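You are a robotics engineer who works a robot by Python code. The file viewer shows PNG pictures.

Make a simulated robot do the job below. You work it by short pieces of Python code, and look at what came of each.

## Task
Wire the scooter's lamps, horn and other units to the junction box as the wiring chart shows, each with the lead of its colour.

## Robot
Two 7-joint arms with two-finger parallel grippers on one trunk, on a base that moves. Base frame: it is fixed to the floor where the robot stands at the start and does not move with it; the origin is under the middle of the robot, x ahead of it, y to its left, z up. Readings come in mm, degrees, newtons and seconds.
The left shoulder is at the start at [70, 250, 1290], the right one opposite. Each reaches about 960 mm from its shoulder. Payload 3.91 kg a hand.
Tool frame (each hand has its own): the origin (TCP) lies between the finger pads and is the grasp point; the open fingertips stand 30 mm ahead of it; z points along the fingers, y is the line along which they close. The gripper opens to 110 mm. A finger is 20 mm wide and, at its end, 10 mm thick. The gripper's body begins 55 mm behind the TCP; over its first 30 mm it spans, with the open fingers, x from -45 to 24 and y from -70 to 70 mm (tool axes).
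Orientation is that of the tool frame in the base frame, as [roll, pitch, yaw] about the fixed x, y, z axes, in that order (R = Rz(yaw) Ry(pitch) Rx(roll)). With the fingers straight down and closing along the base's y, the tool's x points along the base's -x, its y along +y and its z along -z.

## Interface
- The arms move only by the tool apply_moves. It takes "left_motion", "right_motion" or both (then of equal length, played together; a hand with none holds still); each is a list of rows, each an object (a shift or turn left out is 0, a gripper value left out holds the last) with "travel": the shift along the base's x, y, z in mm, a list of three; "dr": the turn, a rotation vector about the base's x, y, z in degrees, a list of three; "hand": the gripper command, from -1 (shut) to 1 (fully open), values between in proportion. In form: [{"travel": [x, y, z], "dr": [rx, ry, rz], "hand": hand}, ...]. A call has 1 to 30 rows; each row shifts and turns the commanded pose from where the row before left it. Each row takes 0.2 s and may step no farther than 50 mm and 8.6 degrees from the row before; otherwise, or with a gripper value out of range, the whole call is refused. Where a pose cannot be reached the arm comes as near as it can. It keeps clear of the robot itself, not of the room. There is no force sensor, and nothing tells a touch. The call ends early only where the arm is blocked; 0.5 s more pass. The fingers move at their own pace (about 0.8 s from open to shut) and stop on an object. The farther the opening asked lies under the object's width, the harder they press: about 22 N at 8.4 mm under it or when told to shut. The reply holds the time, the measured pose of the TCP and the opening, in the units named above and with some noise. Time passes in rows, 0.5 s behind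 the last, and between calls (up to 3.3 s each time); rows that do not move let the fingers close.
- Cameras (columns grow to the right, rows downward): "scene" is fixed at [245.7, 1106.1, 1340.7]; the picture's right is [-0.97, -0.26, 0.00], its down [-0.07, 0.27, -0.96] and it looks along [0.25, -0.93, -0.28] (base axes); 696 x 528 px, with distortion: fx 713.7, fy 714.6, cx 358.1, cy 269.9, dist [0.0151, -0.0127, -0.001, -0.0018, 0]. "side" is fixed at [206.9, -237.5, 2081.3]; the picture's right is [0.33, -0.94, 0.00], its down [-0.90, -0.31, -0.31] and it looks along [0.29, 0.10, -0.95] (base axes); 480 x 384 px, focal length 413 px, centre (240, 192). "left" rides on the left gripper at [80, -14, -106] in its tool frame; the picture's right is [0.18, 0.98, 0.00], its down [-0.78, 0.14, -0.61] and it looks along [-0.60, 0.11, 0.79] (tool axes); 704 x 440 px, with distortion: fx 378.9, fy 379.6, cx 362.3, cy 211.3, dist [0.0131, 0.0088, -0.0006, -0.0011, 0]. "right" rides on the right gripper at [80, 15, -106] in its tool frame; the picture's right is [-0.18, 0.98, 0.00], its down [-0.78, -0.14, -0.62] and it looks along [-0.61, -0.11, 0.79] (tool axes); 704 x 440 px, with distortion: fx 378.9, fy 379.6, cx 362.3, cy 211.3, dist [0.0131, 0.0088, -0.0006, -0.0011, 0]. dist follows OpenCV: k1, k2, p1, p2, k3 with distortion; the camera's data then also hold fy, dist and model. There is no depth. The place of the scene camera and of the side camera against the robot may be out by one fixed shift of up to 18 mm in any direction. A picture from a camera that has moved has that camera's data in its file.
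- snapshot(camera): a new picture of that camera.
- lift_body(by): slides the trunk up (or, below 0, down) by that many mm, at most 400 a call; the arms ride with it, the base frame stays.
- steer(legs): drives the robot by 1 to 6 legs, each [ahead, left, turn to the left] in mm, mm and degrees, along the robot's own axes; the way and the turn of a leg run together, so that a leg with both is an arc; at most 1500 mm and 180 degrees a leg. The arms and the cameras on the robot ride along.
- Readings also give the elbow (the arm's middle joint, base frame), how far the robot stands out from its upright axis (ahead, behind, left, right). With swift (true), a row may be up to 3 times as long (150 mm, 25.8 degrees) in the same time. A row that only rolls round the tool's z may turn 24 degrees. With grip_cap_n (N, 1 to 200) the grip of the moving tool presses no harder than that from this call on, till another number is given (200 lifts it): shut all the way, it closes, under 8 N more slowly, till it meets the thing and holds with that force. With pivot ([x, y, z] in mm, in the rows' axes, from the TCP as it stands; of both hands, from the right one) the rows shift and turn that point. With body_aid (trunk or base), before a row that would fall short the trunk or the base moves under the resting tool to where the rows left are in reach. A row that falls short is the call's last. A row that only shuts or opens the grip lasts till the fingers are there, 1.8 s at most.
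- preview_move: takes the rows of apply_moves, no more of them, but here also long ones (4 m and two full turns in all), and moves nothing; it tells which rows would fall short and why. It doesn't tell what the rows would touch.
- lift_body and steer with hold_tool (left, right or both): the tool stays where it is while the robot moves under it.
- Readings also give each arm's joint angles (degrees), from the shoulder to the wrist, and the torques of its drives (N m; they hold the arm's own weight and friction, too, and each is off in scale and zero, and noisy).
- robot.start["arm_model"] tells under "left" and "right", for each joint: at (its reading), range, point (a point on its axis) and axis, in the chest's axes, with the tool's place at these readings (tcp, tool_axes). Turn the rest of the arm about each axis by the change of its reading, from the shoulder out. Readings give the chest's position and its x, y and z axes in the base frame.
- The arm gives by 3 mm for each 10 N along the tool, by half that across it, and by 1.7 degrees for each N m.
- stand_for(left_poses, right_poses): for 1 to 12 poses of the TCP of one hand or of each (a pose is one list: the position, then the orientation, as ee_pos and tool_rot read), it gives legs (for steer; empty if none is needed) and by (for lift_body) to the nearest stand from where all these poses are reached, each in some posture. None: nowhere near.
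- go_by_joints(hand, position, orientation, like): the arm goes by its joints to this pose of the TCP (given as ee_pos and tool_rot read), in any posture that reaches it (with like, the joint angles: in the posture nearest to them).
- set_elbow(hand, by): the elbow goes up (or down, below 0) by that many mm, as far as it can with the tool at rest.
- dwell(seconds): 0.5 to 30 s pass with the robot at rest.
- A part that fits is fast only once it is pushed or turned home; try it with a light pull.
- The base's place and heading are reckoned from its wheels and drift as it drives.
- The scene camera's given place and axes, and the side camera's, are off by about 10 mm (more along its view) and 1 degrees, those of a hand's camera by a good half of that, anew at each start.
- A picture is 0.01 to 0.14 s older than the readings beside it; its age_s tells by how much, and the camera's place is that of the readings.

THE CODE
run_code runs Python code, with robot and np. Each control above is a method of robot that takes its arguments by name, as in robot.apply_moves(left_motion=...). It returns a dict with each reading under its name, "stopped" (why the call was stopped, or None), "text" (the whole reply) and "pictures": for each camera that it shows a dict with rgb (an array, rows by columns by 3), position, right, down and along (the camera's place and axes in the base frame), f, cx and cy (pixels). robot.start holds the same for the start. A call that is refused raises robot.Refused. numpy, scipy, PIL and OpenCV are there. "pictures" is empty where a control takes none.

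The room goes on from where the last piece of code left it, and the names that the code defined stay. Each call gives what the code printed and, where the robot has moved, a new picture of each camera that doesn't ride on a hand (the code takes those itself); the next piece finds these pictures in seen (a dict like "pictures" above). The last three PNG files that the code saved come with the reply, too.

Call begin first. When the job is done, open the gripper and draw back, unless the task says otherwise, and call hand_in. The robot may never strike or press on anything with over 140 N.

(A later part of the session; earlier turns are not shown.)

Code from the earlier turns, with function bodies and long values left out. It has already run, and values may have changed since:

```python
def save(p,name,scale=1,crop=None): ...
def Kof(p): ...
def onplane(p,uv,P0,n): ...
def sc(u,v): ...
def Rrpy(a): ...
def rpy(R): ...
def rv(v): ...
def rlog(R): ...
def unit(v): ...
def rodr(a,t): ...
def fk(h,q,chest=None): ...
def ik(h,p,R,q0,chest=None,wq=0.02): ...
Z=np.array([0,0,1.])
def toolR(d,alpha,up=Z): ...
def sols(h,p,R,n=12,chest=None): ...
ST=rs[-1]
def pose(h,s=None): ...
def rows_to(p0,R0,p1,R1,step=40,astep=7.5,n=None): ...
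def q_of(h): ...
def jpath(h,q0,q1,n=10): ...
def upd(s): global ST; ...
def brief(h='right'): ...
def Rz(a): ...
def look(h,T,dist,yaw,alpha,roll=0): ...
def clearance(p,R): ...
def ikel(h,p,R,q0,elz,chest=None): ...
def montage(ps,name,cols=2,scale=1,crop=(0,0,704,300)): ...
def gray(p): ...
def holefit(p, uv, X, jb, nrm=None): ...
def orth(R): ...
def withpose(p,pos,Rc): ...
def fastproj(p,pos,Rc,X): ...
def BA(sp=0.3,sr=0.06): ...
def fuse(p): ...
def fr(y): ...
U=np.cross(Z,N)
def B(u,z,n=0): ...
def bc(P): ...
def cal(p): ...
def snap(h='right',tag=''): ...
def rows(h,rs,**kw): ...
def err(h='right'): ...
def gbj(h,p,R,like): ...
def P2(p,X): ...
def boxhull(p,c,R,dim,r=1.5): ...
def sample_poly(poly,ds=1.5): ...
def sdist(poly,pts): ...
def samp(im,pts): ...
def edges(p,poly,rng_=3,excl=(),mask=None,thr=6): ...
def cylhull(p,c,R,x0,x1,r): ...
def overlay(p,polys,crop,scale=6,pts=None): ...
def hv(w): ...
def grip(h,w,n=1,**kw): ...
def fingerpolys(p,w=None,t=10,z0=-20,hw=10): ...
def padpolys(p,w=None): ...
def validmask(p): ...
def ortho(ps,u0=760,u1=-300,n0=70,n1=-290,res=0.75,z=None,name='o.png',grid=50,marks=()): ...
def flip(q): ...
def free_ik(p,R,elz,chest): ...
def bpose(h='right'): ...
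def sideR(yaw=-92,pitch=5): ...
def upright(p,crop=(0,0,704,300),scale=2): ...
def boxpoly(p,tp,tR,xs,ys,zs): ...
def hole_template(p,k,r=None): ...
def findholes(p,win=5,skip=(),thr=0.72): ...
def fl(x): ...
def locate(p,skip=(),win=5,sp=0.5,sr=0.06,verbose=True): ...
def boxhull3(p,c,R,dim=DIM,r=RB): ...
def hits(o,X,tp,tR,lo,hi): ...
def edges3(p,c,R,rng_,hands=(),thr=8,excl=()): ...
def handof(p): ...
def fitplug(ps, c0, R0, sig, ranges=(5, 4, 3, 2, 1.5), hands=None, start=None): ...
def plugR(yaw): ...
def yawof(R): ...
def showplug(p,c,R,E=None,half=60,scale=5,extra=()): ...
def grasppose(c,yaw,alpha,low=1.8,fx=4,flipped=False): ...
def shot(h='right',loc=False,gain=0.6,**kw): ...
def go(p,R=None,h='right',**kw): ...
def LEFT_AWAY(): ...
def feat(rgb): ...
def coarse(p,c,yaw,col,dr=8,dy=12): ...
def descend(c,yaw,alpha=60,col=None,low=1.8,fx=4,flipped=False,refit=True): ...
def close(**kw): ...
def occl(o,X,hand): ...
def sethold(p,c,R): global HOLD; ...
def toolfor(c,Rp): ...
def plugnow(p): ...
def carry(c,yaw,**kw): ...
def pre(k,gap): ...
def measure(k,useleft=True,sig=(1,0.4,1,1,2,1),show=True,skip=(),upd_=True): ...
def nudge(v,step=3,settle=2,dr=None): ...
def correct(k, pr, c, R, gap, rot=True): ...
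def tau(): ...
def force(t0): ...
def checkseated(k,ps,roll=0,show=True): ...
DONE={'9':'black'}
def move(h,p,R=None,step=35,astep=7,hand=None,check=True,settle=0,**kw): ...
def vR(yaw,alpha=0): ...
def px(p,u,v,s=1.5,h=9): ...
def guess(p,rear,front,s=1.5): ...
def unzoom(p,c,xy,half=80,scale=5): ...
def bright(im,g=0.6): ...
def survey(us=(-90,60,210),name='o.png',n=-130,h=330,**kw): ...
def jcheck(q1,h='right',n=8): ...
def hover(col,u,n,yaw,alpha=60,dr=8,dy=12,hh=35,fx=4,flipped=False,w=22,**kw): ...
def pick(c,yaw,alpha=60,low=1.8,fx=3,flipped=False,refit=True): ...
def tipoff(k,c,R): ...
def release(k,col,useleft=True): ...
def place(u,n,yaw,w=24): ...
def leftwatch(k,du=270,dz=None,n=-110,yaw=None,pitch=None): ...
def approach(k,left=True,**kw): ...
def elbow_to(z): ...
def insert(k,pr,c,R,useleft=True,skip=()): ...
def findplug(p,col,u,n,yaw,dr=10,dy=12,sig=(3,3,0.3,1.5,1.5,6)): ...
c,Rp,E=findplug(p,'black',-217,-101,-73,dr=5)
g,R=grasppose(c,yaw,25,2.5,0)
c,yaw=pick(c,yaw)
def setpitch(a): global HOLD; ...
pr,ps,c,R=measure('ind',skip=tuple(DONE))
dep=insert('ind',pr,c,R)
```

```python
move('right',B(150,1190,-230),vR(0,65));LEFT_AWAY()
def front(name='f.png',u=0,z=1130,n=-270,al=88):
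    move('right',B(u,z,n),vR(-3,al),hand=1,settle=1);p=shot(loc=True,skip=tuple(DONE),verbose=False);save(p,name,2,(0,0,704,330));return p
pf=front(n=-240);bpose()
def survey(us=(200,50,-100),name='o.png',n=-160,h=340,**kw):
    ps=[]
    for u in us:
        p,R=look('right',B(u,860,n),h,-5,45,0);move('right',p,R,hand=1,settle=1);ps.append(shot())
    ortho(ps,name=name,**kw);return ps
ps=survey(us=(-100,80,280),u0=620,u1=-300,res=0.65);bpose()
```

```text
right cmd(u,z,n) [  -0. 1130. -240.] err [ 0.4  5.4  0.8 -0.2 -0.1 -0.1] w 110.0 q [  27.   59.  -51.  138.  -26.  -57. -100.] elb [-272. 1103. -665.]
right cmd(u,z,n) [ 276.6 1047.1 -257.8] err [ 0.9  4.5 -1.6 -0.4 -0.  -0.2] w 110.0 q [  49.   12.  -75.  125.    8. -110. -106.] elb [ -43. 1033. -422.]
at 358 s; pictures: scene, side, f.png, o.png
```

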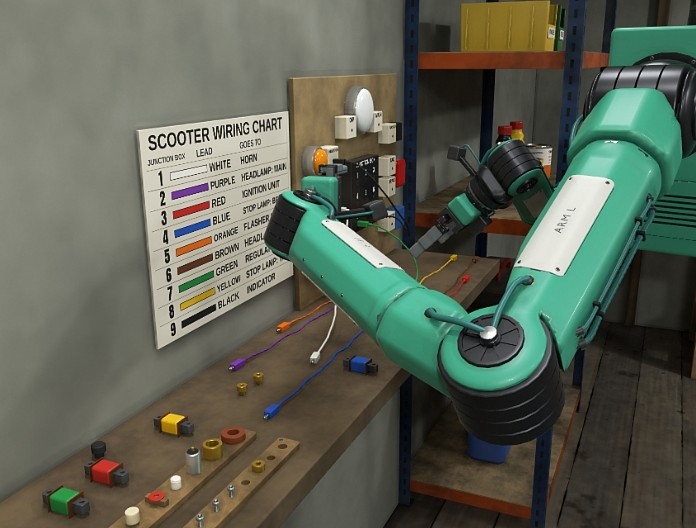

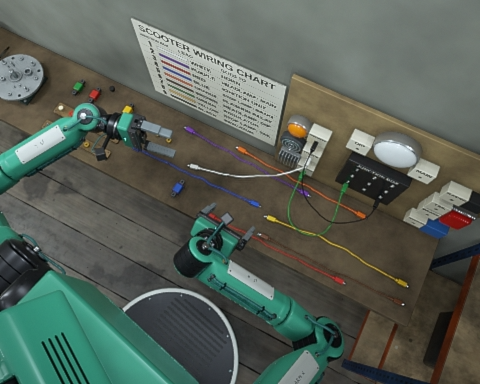

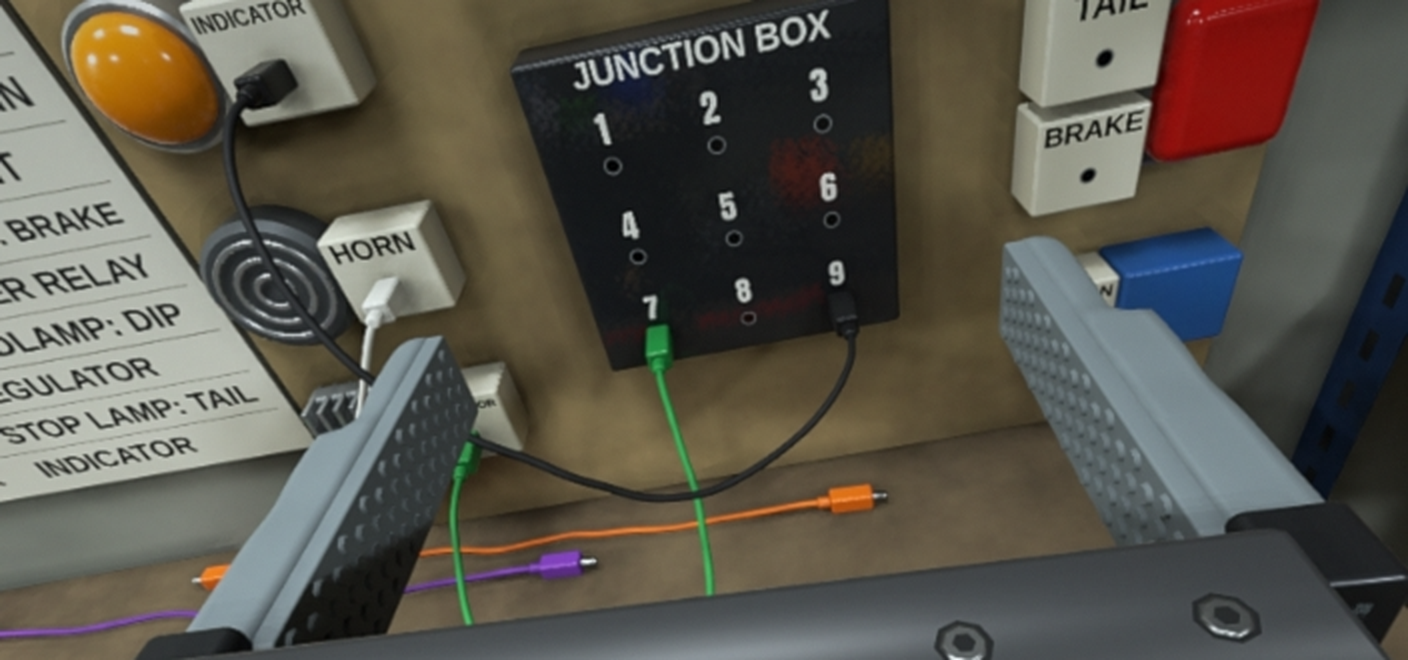

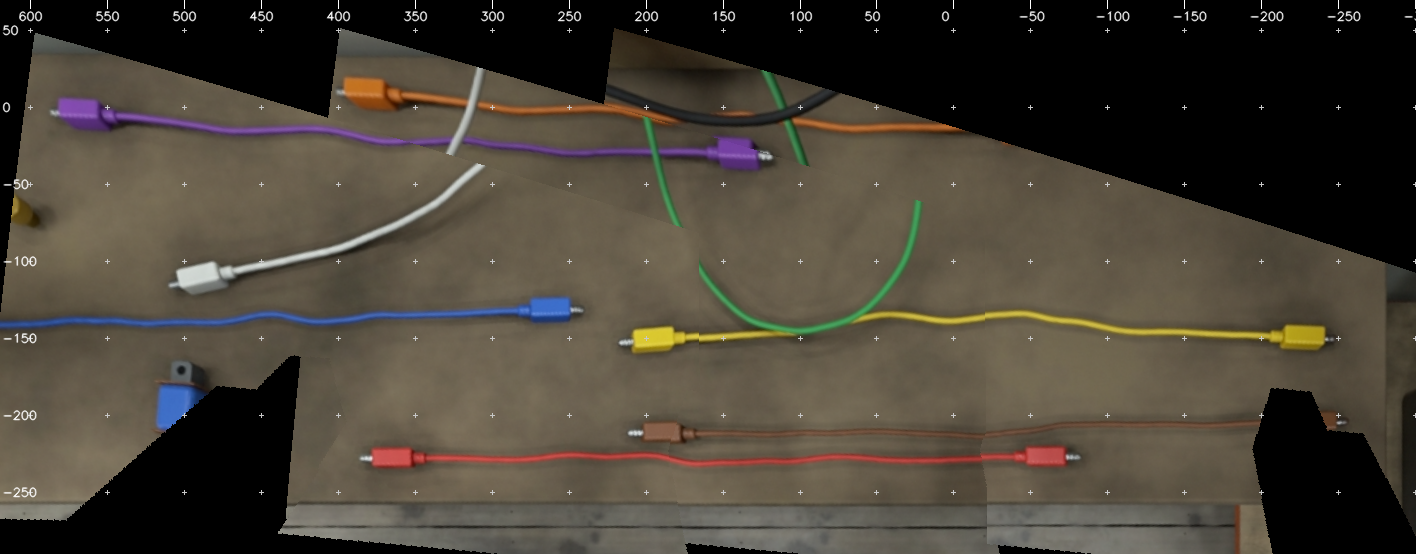

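```python
move('right',B(270,1010,-240),vR(-60,15),hand=hv(22));bpose()
move('right',B(280,1000,-230),vR(-170,0));bpose()
move('right',B(270,965,-190),vR(-268,0));bpose()
c,yaw=hover('blue',263,-131,-90,alpha=0,fx=0,flipped=True)
```

```text
right cmd(u,z,n) [ 270. 1010. -240.] err [ 2.1  4.9  1.1 -0.2  0.3  0.3] w 22.3 q [  65.    8.  -79.  104.   56. -114.  -45.] elb [ -33. 1124. -359.]
right cmd(u,z,n) [ 280. 1000. -230.] err [1.2 3.7 0.7 0.2 0.4 0.4] w 22.3 q [  67.   12.  -79.  101.   69. -100.   62.] elb [ -59. 1138. -361.]
right cmd(u,z,n) [ 270.  965. -190.] err [ 0.   5.5  0.8 -0.  -0.1  0.2] w 22.3 q [  59.   10.  -72.   93.   59. -102.  150.] elb [ -43. 1091. -376.]
right cmd(u,z,n) [ 257.9  926.3 -131.4] err [-0.4  3.1  1.3 -0.  -0.2  0.2] w 22.3 q [ 59.   7. -72.  79.  57. -96. 143.] elb [ -25. 1092. -371.]
plug [ 262.1  865.7 -131. ] yaw -88.3 d [ 0.1 -0.   0.1  0.1 -0.4  1.7] (106, 0.15, 0.95)
at 369 s; pictures: scene, side, b.png
```

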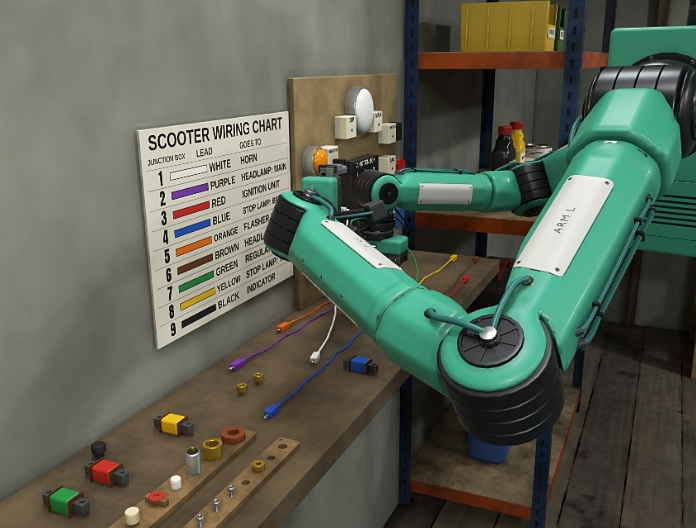

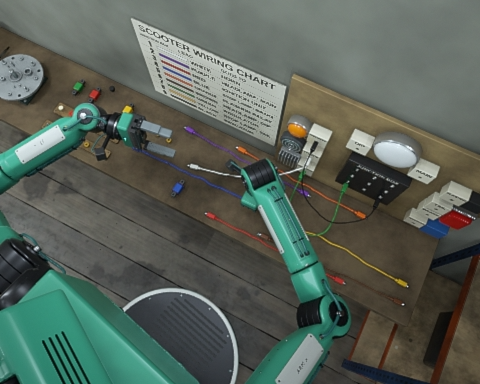

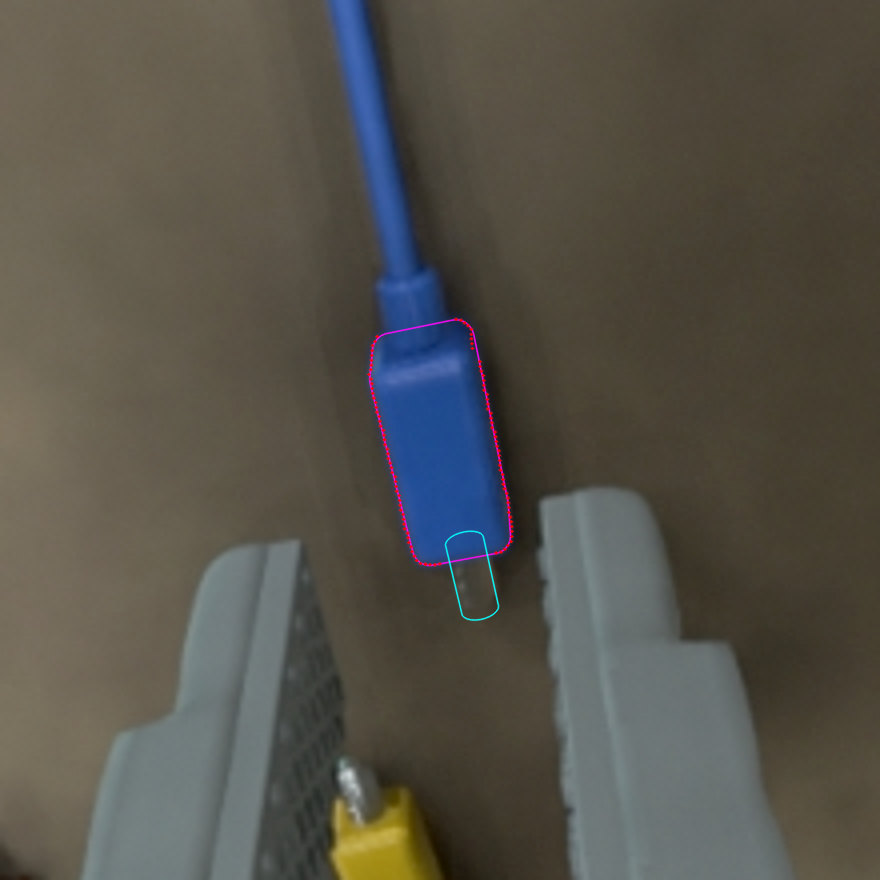

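```python
def pick(c,yaw,alpha=60,low=1.8,fx=3,flipped=False,refit=True):
    c,yaw,p1=descend(c,yaw,alpha,low=low,fx=fx,flipped=flipped,refit=refit)
    close();p2=shot(gain=0.3)
    c2,R2,d,E,st=fitplug([p2],c,plugR(yaw),(1.5,1.5,0.4,0.7,0.5,1),(3.5,2.5,2,1.5));print('in hand',d.round(1),st)
    sethold(p2,c2,R2);save(bright(showplug(p2,c2,R2,E[0],half=70),0.75),'b.png')
    assert 10<ST['right_gripper_width']<12.5,'bad grip'
    return c2,yaw
c,yaw=pick(c,yaw,alpha=0,low=3,fx=0,flipped=True)
carry(c+Z*12,yaw,step=12)
carry(B(268,878,-120),-22,step=15,astep=5)
p=place(268,-120,-22)
move('right',B(275,990,-210),vR(-130,0));move('right',B(280,985,-210),vR(-40,15));move('right',B(285,950,-180),vR(-30,60));bpose()
c,yaw=hover('blue',268,-120,-32,dy=24)
```

```text
refit [ 0.3  0.1  0.2  1.6 -1.3  0.2] (115, 0.17, 0.93)
at grasp: off [ 1.3  0.6 -0.9]
width 11.1
in hand [ 0.5  0.8  0.3 -0.2 -0.1  0.2] (66, 0.23, 0.88)
hold [-0.44  0.26 25.33] pitch -179.8
right cmd(u,z,n) [ 285.  950. -180.] err [ 2.   3.5  0.9 -0.4  0.1  0.2] w 24.1 q [  85.   -7. -124.   98.   34. -101.  -44.] elb [  60. 1245. -307.]
right cmd(u,z,n) [ 284.1  917.6 -152.8] err [ 0.3  4.3  1.3 -0.6  0.2  0. ] w 22.0 q [  82.   -8. -125.   90.   34.  -97.  -45.] elb [  69. 1222. -309.]
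plug [ 264.8  865.6 -117.1] yaw -43.5 d [ 3.8 -0.3 -0.  -0.4  0.3 -3.5] (80, 0.16, 1.0)
at 386 s; pictures: scene, side, a.png, b.png
```

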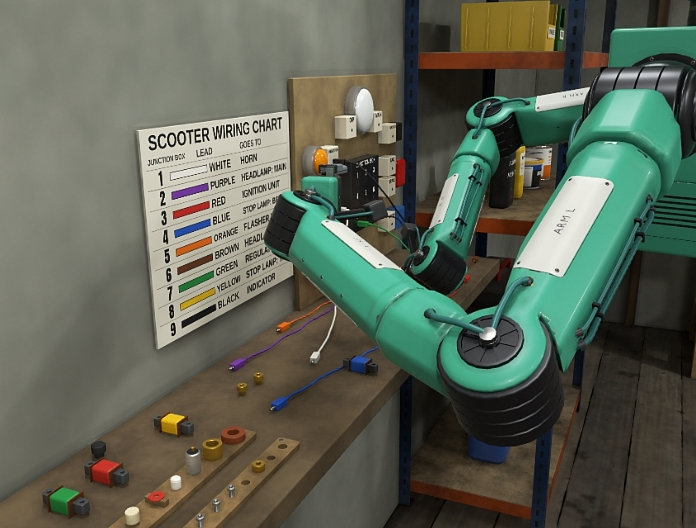

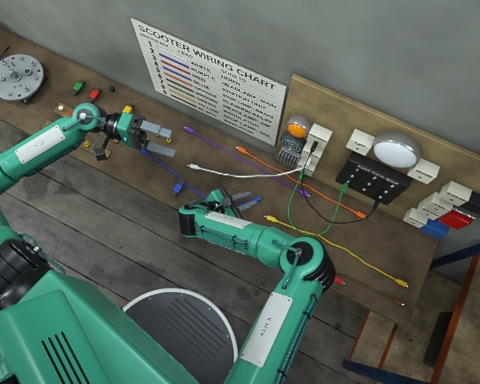

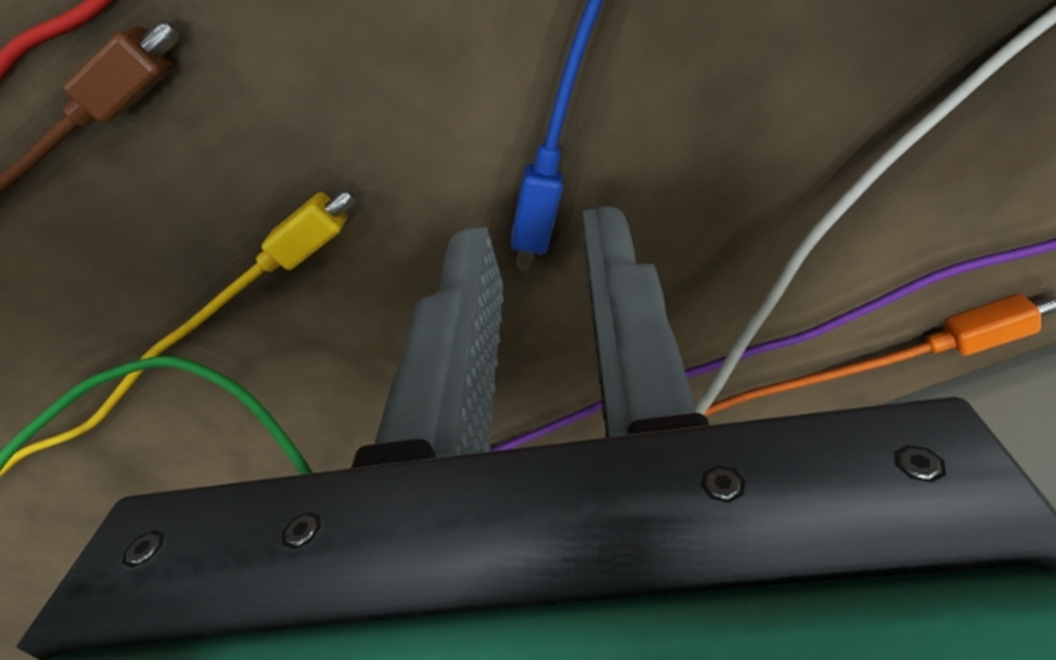

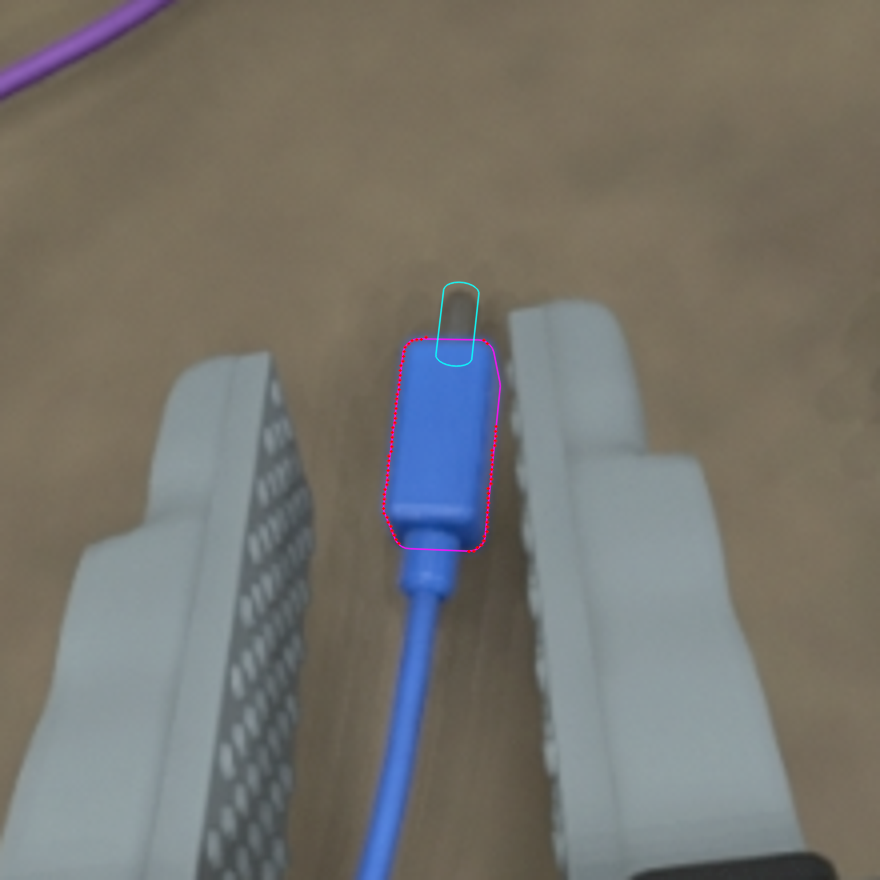

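```python
def scene(name='s.png',crop=(200,230,480,450),scale=4):
    p=snap('scene');save(p,name,scale,crop);return p
s0=snap('scene')
g,R=grasppose(c,yaw,60,1.8,3);go(g+Z*30,R,step=15,astep=4)
c,yaw=pick(c,yaw)
carry(c+Z*30,yaw,step=12)
carry(B(285,980,-85),-38,step=20,astep=5);bpose();s1=snap('scene')
carry(B(275,1080,-75),-25,step=15,astep=5);bpose();s2=snap('scene')
montage([robot.start['pictures']['scene'],s0,s1,s2],'s.png',scale=4,crop=(240,310,410,440))
```

```text
refit [-0.4 -0.   0.1 -1.4 -0.4 -0.1] (109, 0.14, 0.99)
at grasp: off [ 0.3  0.  -0.8]
width 11.1
in hand [ 0.5  0.9  0.1  0.3 -0.1  1. ] (63, 0.21, 0.86)
hold [-4.27  0.38 29.4 ] pitch 60.2
right cmd(u,z,n) [ 295.4  997.3 -104.7] err [ 2.5  3.6  0.4 -0.3  0.4  0. ] w 11.0 q [  88.   -9. -118.   84.   41.  -99.  -52.] elb [  79. 1261. -304.]
right cmd(u,z,n) [ 280.9 1097.3  -97.6] err [ 0.2  3.9  1.4 -0.4  0.3 -0.2] w 11.0 q [  99.   -1. -113.   97.   41.  -93.  -60.] elb [  26. 1345. -309.]
at 394 s; pictures: scene, side, b.png, s.png
```

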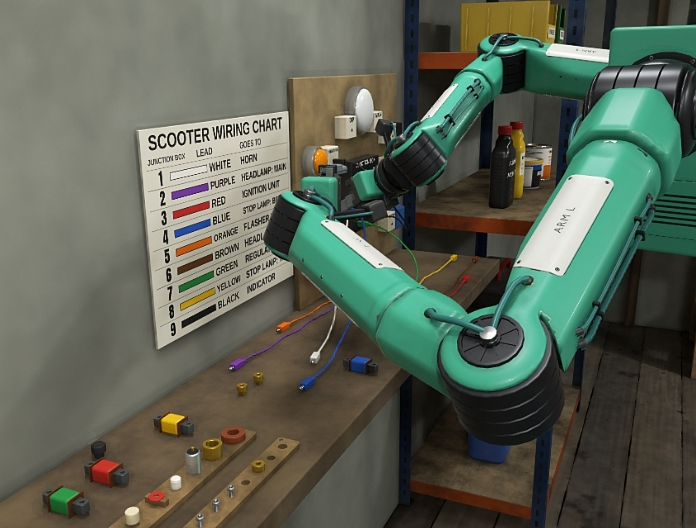

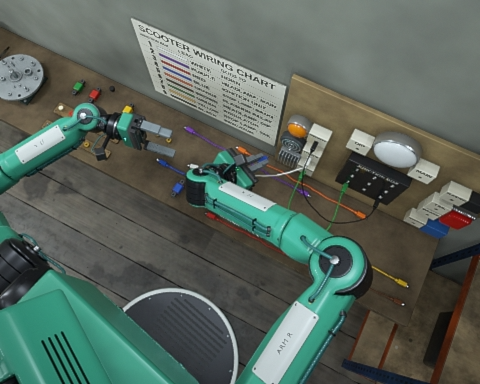

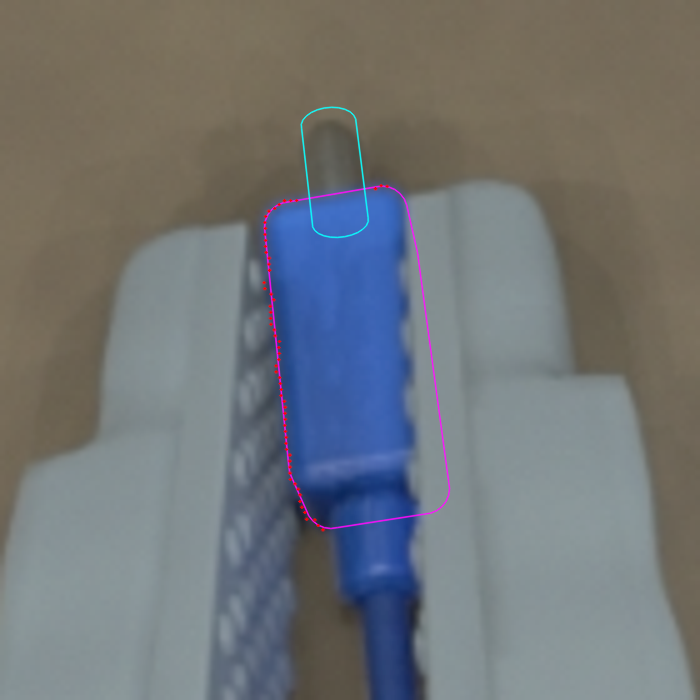

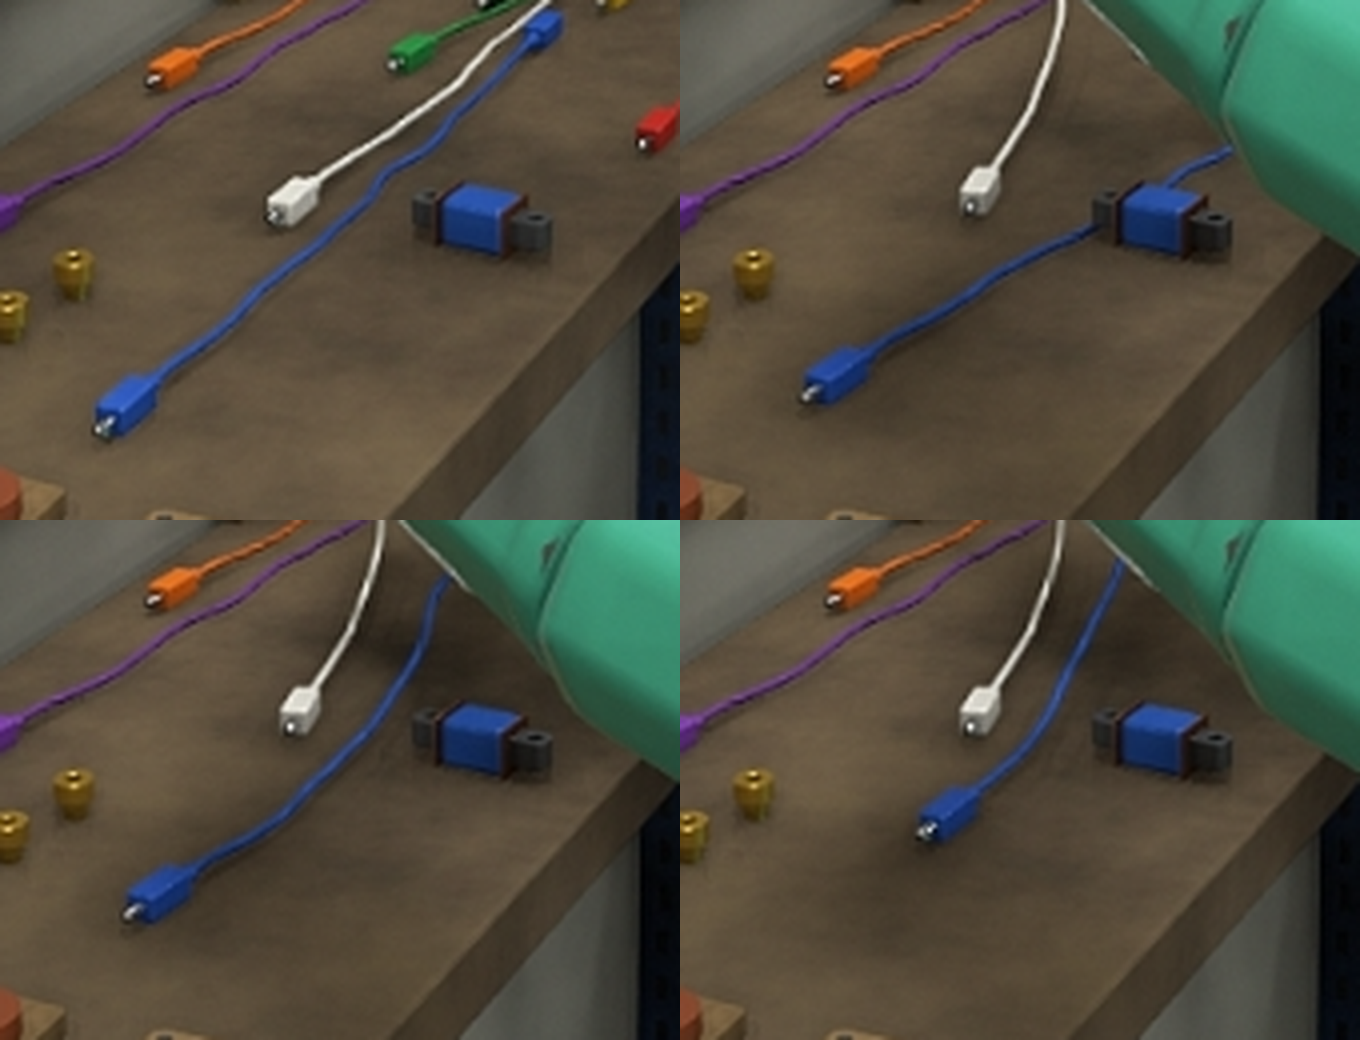

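```python
carry(B(255,1150,-85),-20,step=15,astep=5);s3=snap('scene')
carry(B(235,1160,-170),-10,step=20,astep=5);bpose();s4=snap('scene')
carry(B(60,1130,-170),0,step=22,astep=5);bpose();elbow_to(1180)
carry(B(48,1095,-110),0,step=15);leftwatch('4');pl=snap('left');save(upright(pl),'a.png')
s5=snap('scene');montage([s3,s4,s5],'s.png',scale=3,cols=3,crop=(270,270,420,400))
```

```text
right cmd(u,z,n) [ 235.2 1177.3 -194.6] err [ 1.4  3.6  3.5 -0.5 -0.1 -0.2] w 11.0 q [ 109.   14. -110.  125.   40.  -91.  -64.] elb [ -74. 1415. -354.]
ELBOW NEAR POST [-249.04 1386.2  -501.24]
right cmd(u,z,n) [  56.1 1147.3 -195. ] err [ 2.3  1.6  2.1 -0.4  0.1 -0. ] w 11.0 q [ 112.   47. -124.  133.   23.  -62.  -79.] elb [-249. 1386. -501.]
right cmd(u,z,n) [  56.1 1147.3 -195. ] err [ 2.3  1.5  2.1 -0.4  0.1 -0. ] w 11.0 q [  64.   51.  -70.  133.   23.  -75. -112.] elb [-263. 1180. -528.]
ELBOW NEAR POST [-253.87 1168.   -515.11]
ELBOW NEAR POST [-253.87 1168.   -515.11]
left cmd(u,z,n) [ 318.  1070.7 -110. ] err [ 1.  -1.7  1.4  0.2  0.4  0.2] w 109.8 q [  29.   35.  -31.   98.  -65.   52. -156.] elb [ 744. 1007. -381.]
at 406 s; pictures: scene, side, a.png, s.png
```

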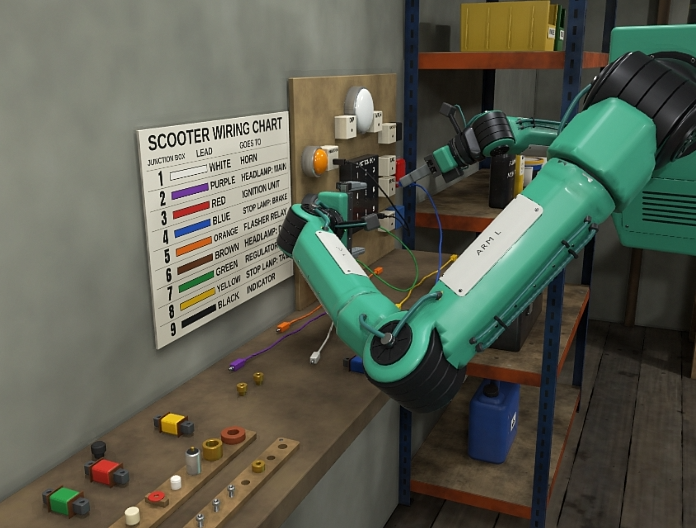

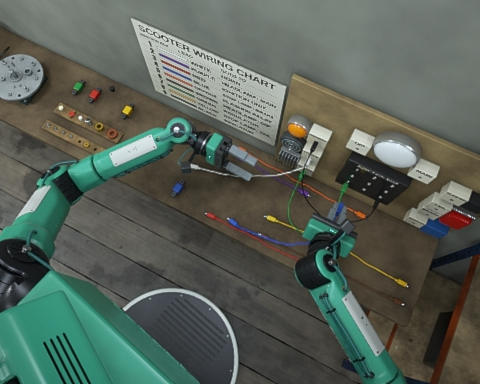

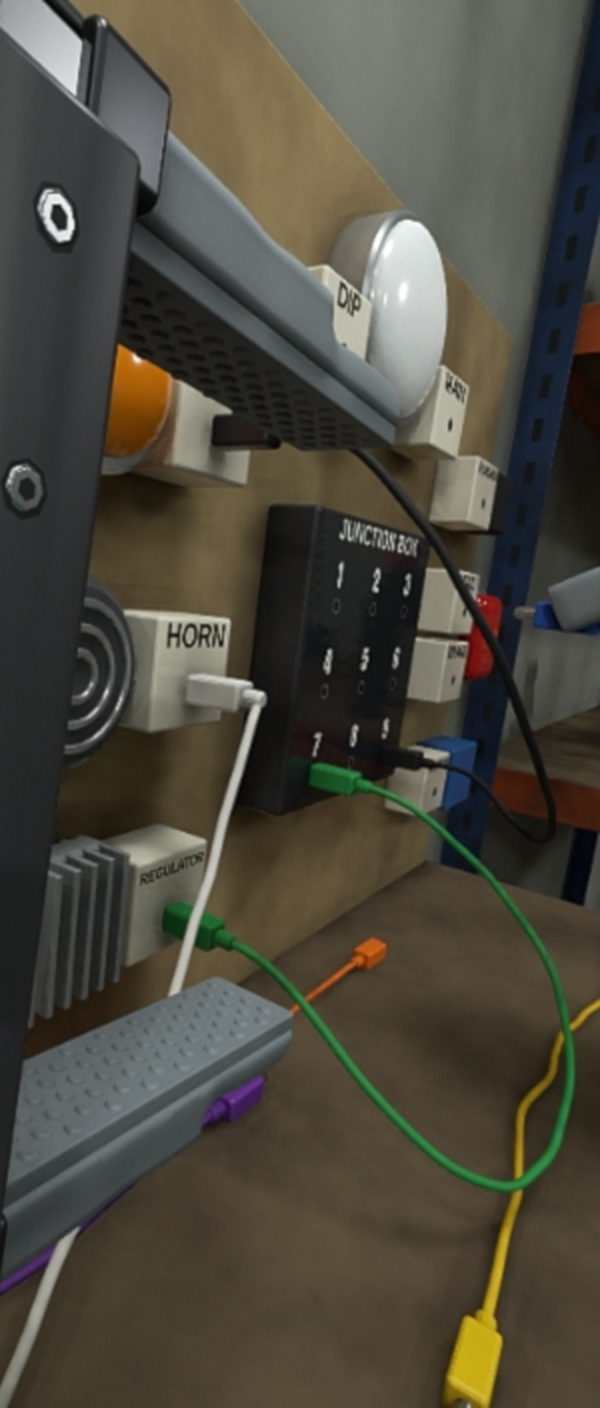

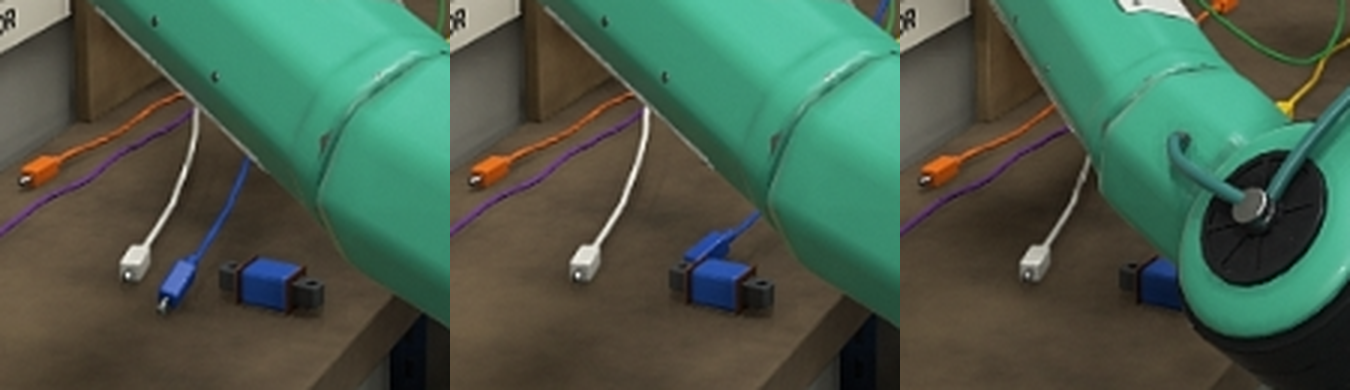

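```python
elbow_to(1090)
carry(B(48,1065,-70),0,step=12)
pr,ps,c,R=approach('4')
```

```text
right cmd(u,z,n) [  44.1 1112.3 -135. ] err [ 2.1  2.8  1.9 -0.3  0.1  0.1] w 11.0 q [  47.   42.  -51.  122.   19.  -72. -129.] elb [-217. 1085. -528.]
right cmd(u,z,n) [  44.1 1062.9  -70. ] err [ 2.4  1.9  2.  -0.3  0.1 -0. ] w 11.0 q [  46.   36.  -53.  108.   16.  -63. -131.] elb [-188. 1070. -504.]
locate {'4': 0.06, '5': 0.15, '6': 0.03, '8': 0.3} shift [ 0.43 -0.27 -1.03 -0.04 -0.01  0.01]
left cmd(u,z,n) [ 318.  1070.7 -110. ] err [ 1.1 -1.5  1.2  0.2  0.5  0.1] w 109.8 q [  29.   35.  -31.   98.  -65.   52. -156.] elb [ 747. 1005. -378.]
4: tip off u 1.01 z 0.26 n -7.72 | yaw 0.6 pitch 0.1 | d [-0.2  0.1  0.4  0.3 -0.2  0.6] (71, 0.19, 0.97) [58, 13] holes [5, 5]
at 411 s; pictures: scene, side, m.png, a.png
```

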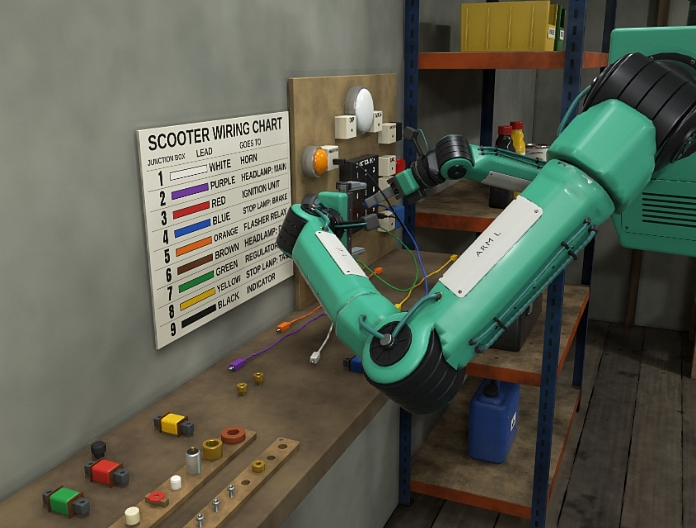

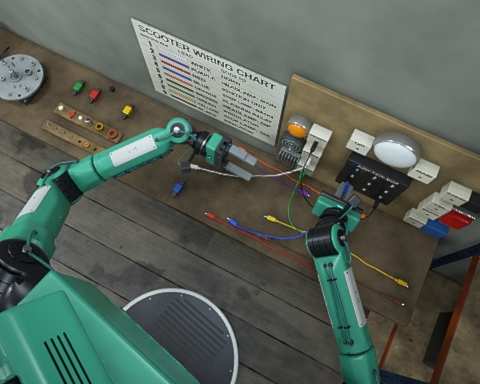

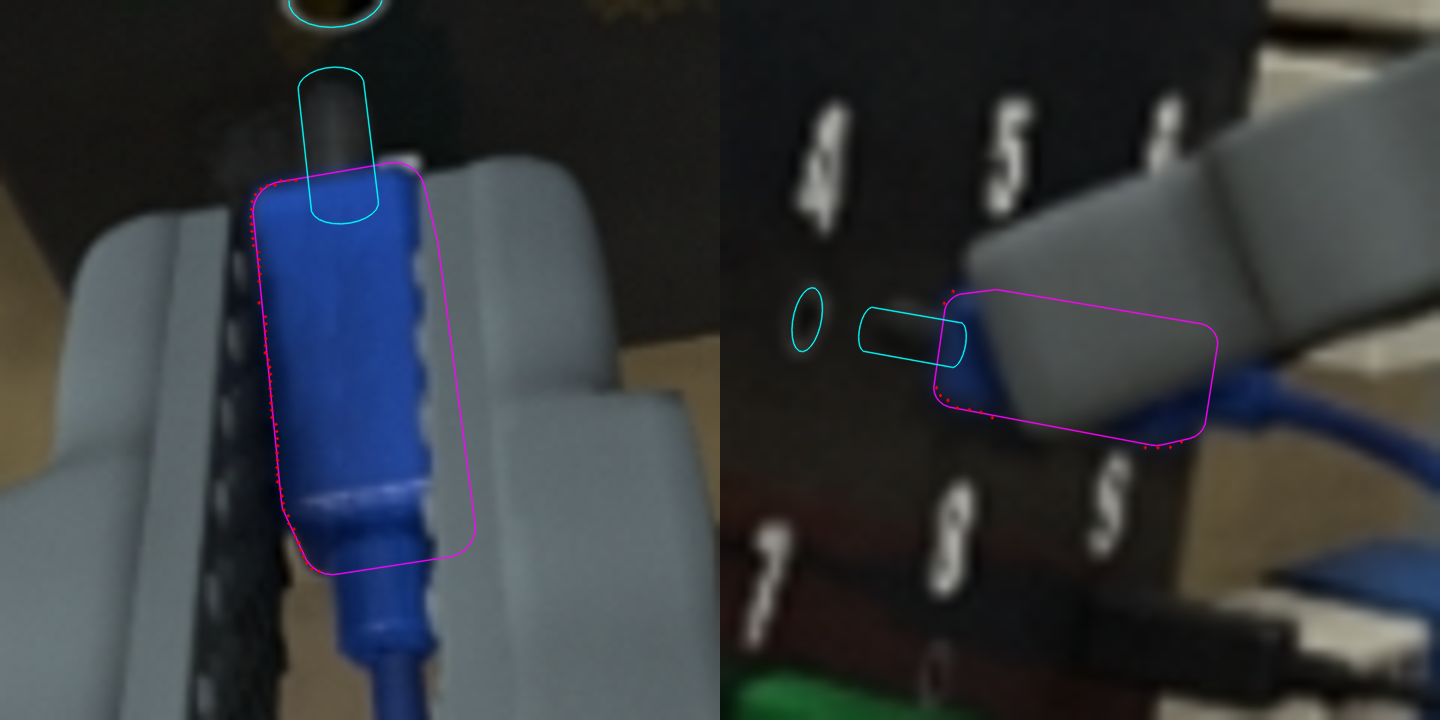

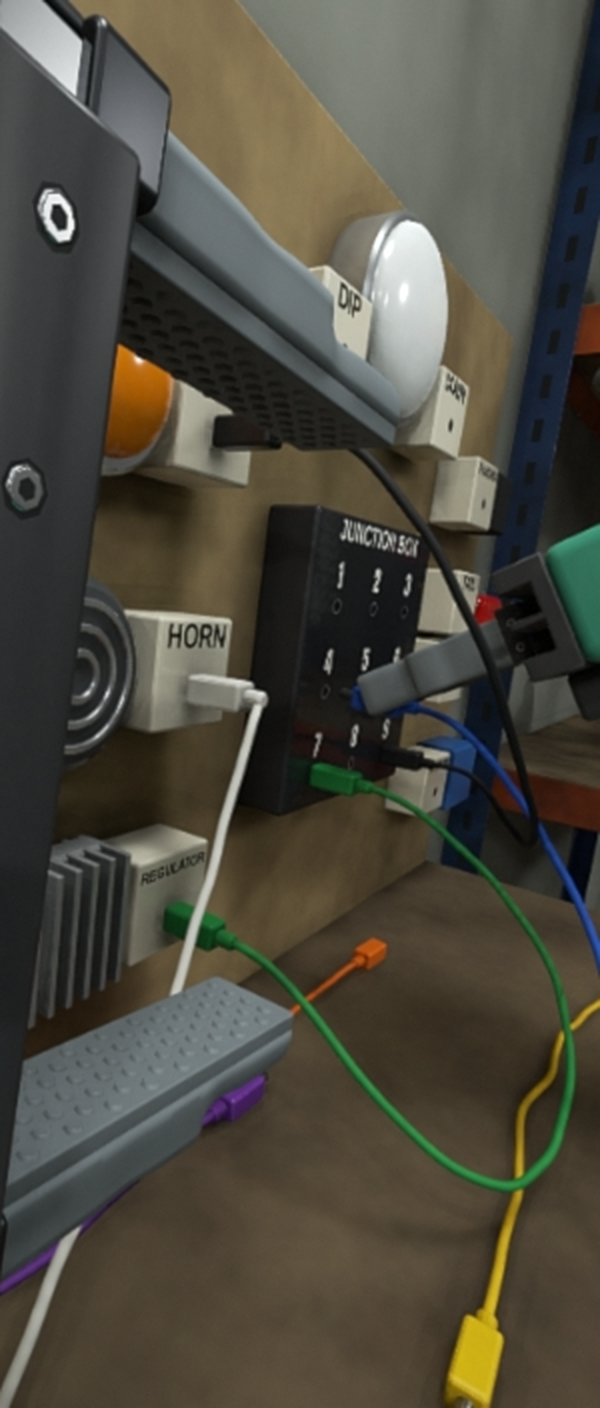

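```python
dep=insert('4',pr,c,R)
if dep>8.8:
    release('4','blue')
    move('right',B(50,1130,-230),vR(0,55));LEFT_AWAY()
    ps=survey(us=(100,280),u0=560,u1=-200,res=0.6,n=-180)
```

```text
hold [-4.04  0.55 29.02] pitch 60.0
4: tip off u 0.15 z 0.02 n -3.20 | yaw 0.6 pitch 0.3 | d [-0.2  0.   0.3  0.4 -0.2  0.6] (71, 0.2, 0.96) [59, 12] holes [4, 5]
4: tip off u 0.06 z -0.38 n 3.09 | yaw 0.4 pitch -0.1 | d [-0.1  0.   0.1  0.2 -0.2  0.5] (78, 0.19, 0.94) [62, 16] holes [4, 4]
   F [1.3 0.6 6.5]
4: tip off u -0.24 z -0.37 n 10.56 | yaw 0.3 pitch -0.3 | d [-0.3 -0.1  0.5  0.2 -0.2  0.5] (72, 0.17, 0.89) [58, 14] holes [3, 4]
   F [ 0.9  0.7 15.2]
move err right [ 4.8  2.2  0.5 -0.4  0.  -0.2]
4: tip off u 0.03 z -0.36 n 10.43 | yaw 0.3 pitch 0.4 | d [-0.1 -0.   0.2  0.2 -0.2  0.4] (71, 0.17, 0.92) [58, 13] holes [3, 4]
   pull F [ 1.9 -0.1 -2.5]
4: tip off u 0.02 z -0.19 n 10.27 | yaw 0.3 pitch 0.1 | d [-0.2 -0.   0.3  0.2 -0.2  0.4] (72, 0.18, 0.92) [59, 13] holes [3, 4]
   F [1.3 0.1 5.5]
4 seat gap 0.06 d [-0.1  0.2 -0.1  1.9 -1.4  0.3] (146, 0.16, 0.9)
at 430 s; pictures: scene, side, a.png, m.png, o.png
```

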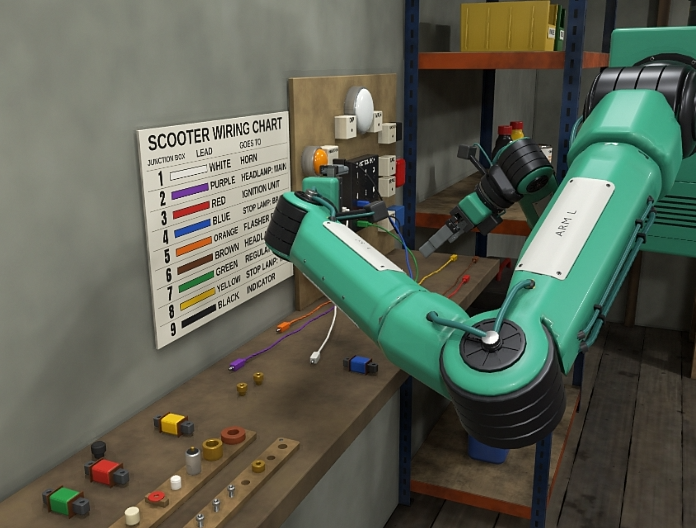

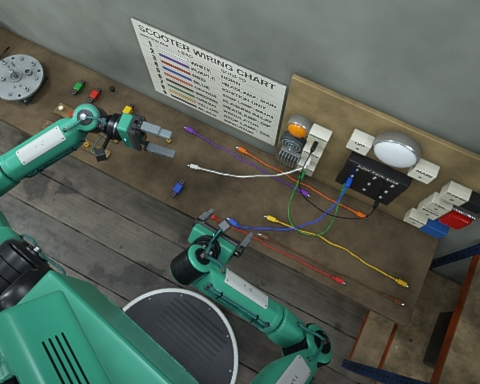

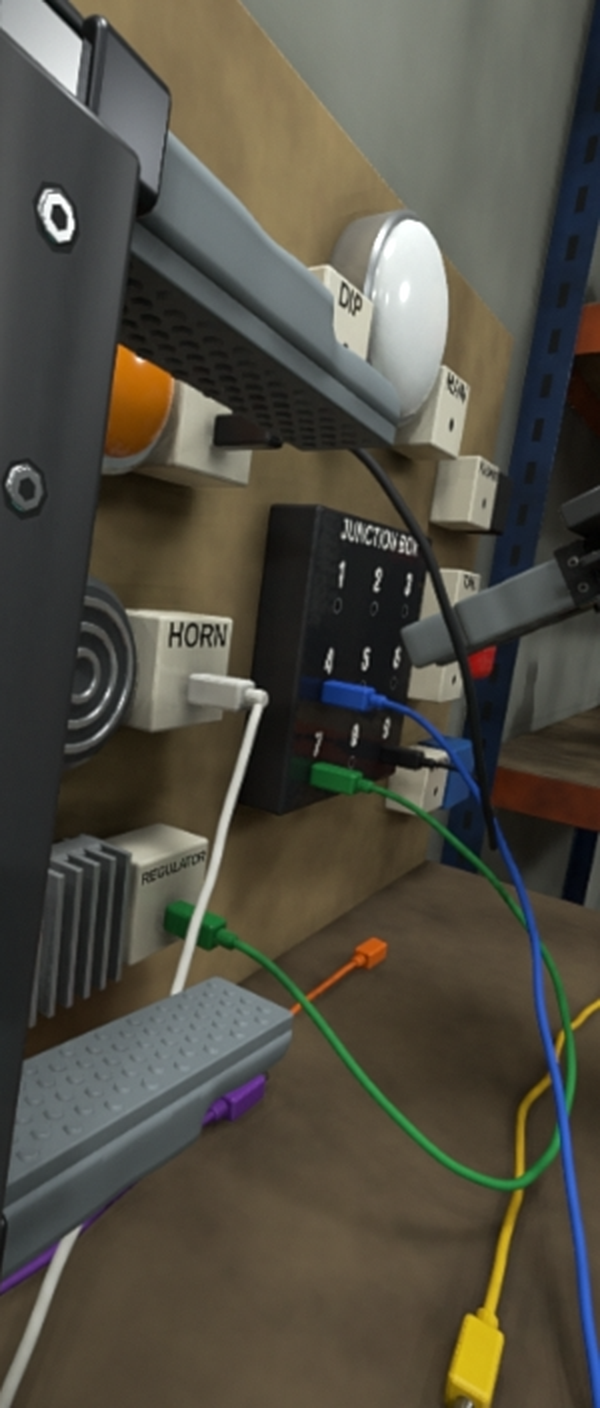

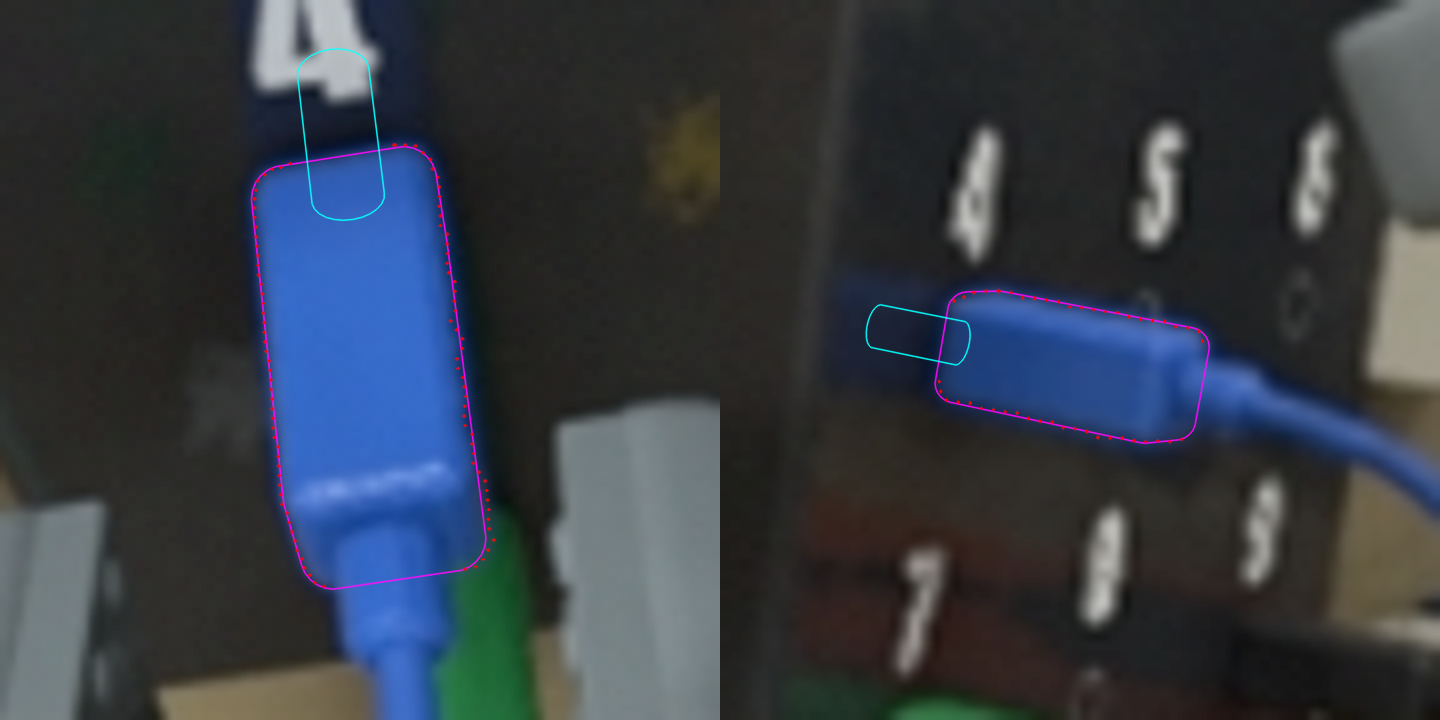

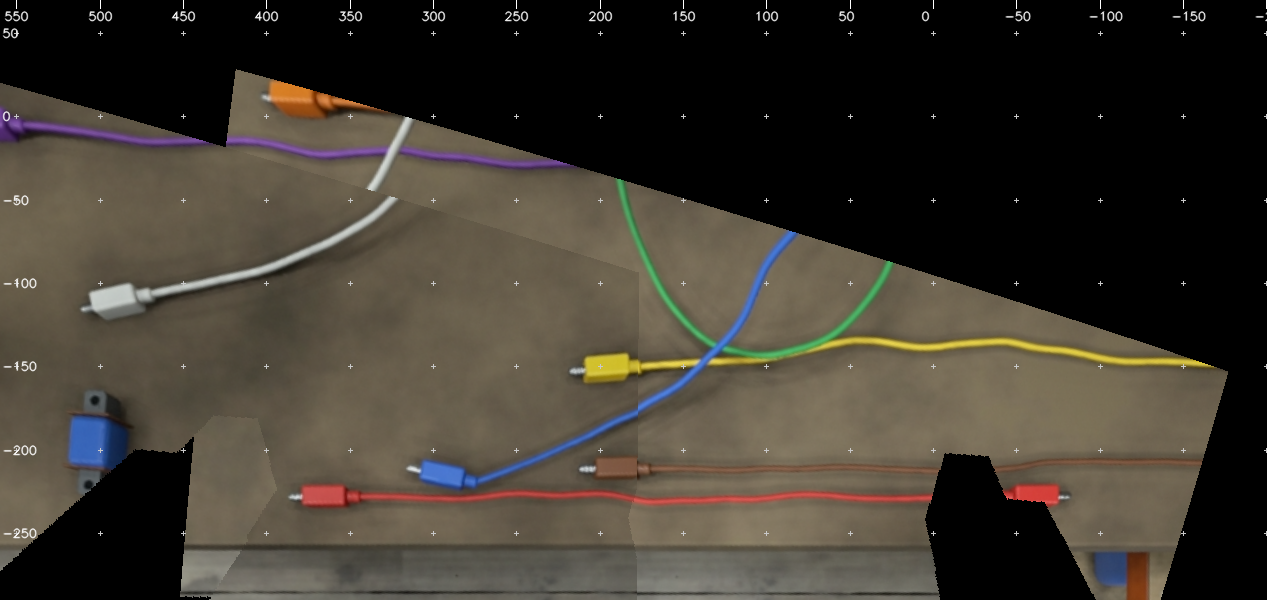

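```python
move('right',B(285,990,-235),vR(-60,10),hand=hv(20));move('right',B(290,960,-220),vR(-102,0));bpose()
c,yaw=hover('blue',295,-214,78,alpha=0,fx=0,flipped=True,w=20)
c,yaw=pick(c,yaw,alpha=0,low=5.3,fx=0,flipped=True)
carry(c+Z*18-U*2,yaw,step=12)
carry(B(275,882,-185),5,step=15,astep=6)
p=place(275,-185,5)
move('right',B(275,980,-215),vR(-90,0));move('right',B(275,975,-220),vR(0,20));move('right',B(272,945,-225),vR(5,60));bpose()
c,yaw=hover('blue',275,-185,5,dy=24)
```

```text
right cmd(u,z,n) [ 290.  960. -220.] err [ 3.   4.7  1.9 -0.2  0.3  0.1] w 20.1 q [ 62.  10. -78.  96.  62. -99.  -9.] elb [ -41. 1103. -369.]
right cmd(u,z,n) [ 291.5  925.6 -214.5] err [ 2.8  5.7  0.3 -0.4  0.3  0.3] w 20.1 q [ 60.   9. -80.  92.  60. -96. -11.] elb [ -37. 1092. -376.]
plug [ 295.1  865.7 -215.1] yaw 77.4 d [ 0.2 -0.5  0.1  1.5  0.  -0.6] (95, 0.15, 0.97)
refit [ 0.4 -0.2  0.1  1.4 -0.3  0.2] (116, 0.15, 0.99)
at grasp: off [ 0.7 -0.8  0.4]
width 10.7
in hand [ 0.  -1.   0.3  0.1 -0.1  0.3] (69, 0.22, 0.87)
hold [-0.28  0.41 29.35] pitch -179.6
right cmd(u,z,n) [ 272.  945. -225.] err [ 2.4  3.  -1.  -0.4  0.1  0.4] w 24.0 q [  69.   17. -112.  117.   -3.  -83.  -78.] elb [ -96. 1144. -374.]
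right cmd(u,z,n) [ 268.7  917.7 -224.9] err [ 2.2  4.   0.2 -0.6  0.1  0.2] w 22.3 q [  67.   17. -114.  114.   -5.  -81.  -76.] elb [ -94. 1132. -377.]
plug [ 274.9  865.5 -186. ] yaw 5.8 d [ 0.6 -0.2 -0.1 -0.6  0.8  0.8] (98, 0.18, 0.97)
at 453 s; pictures: scene, side, a.png, b.png
```

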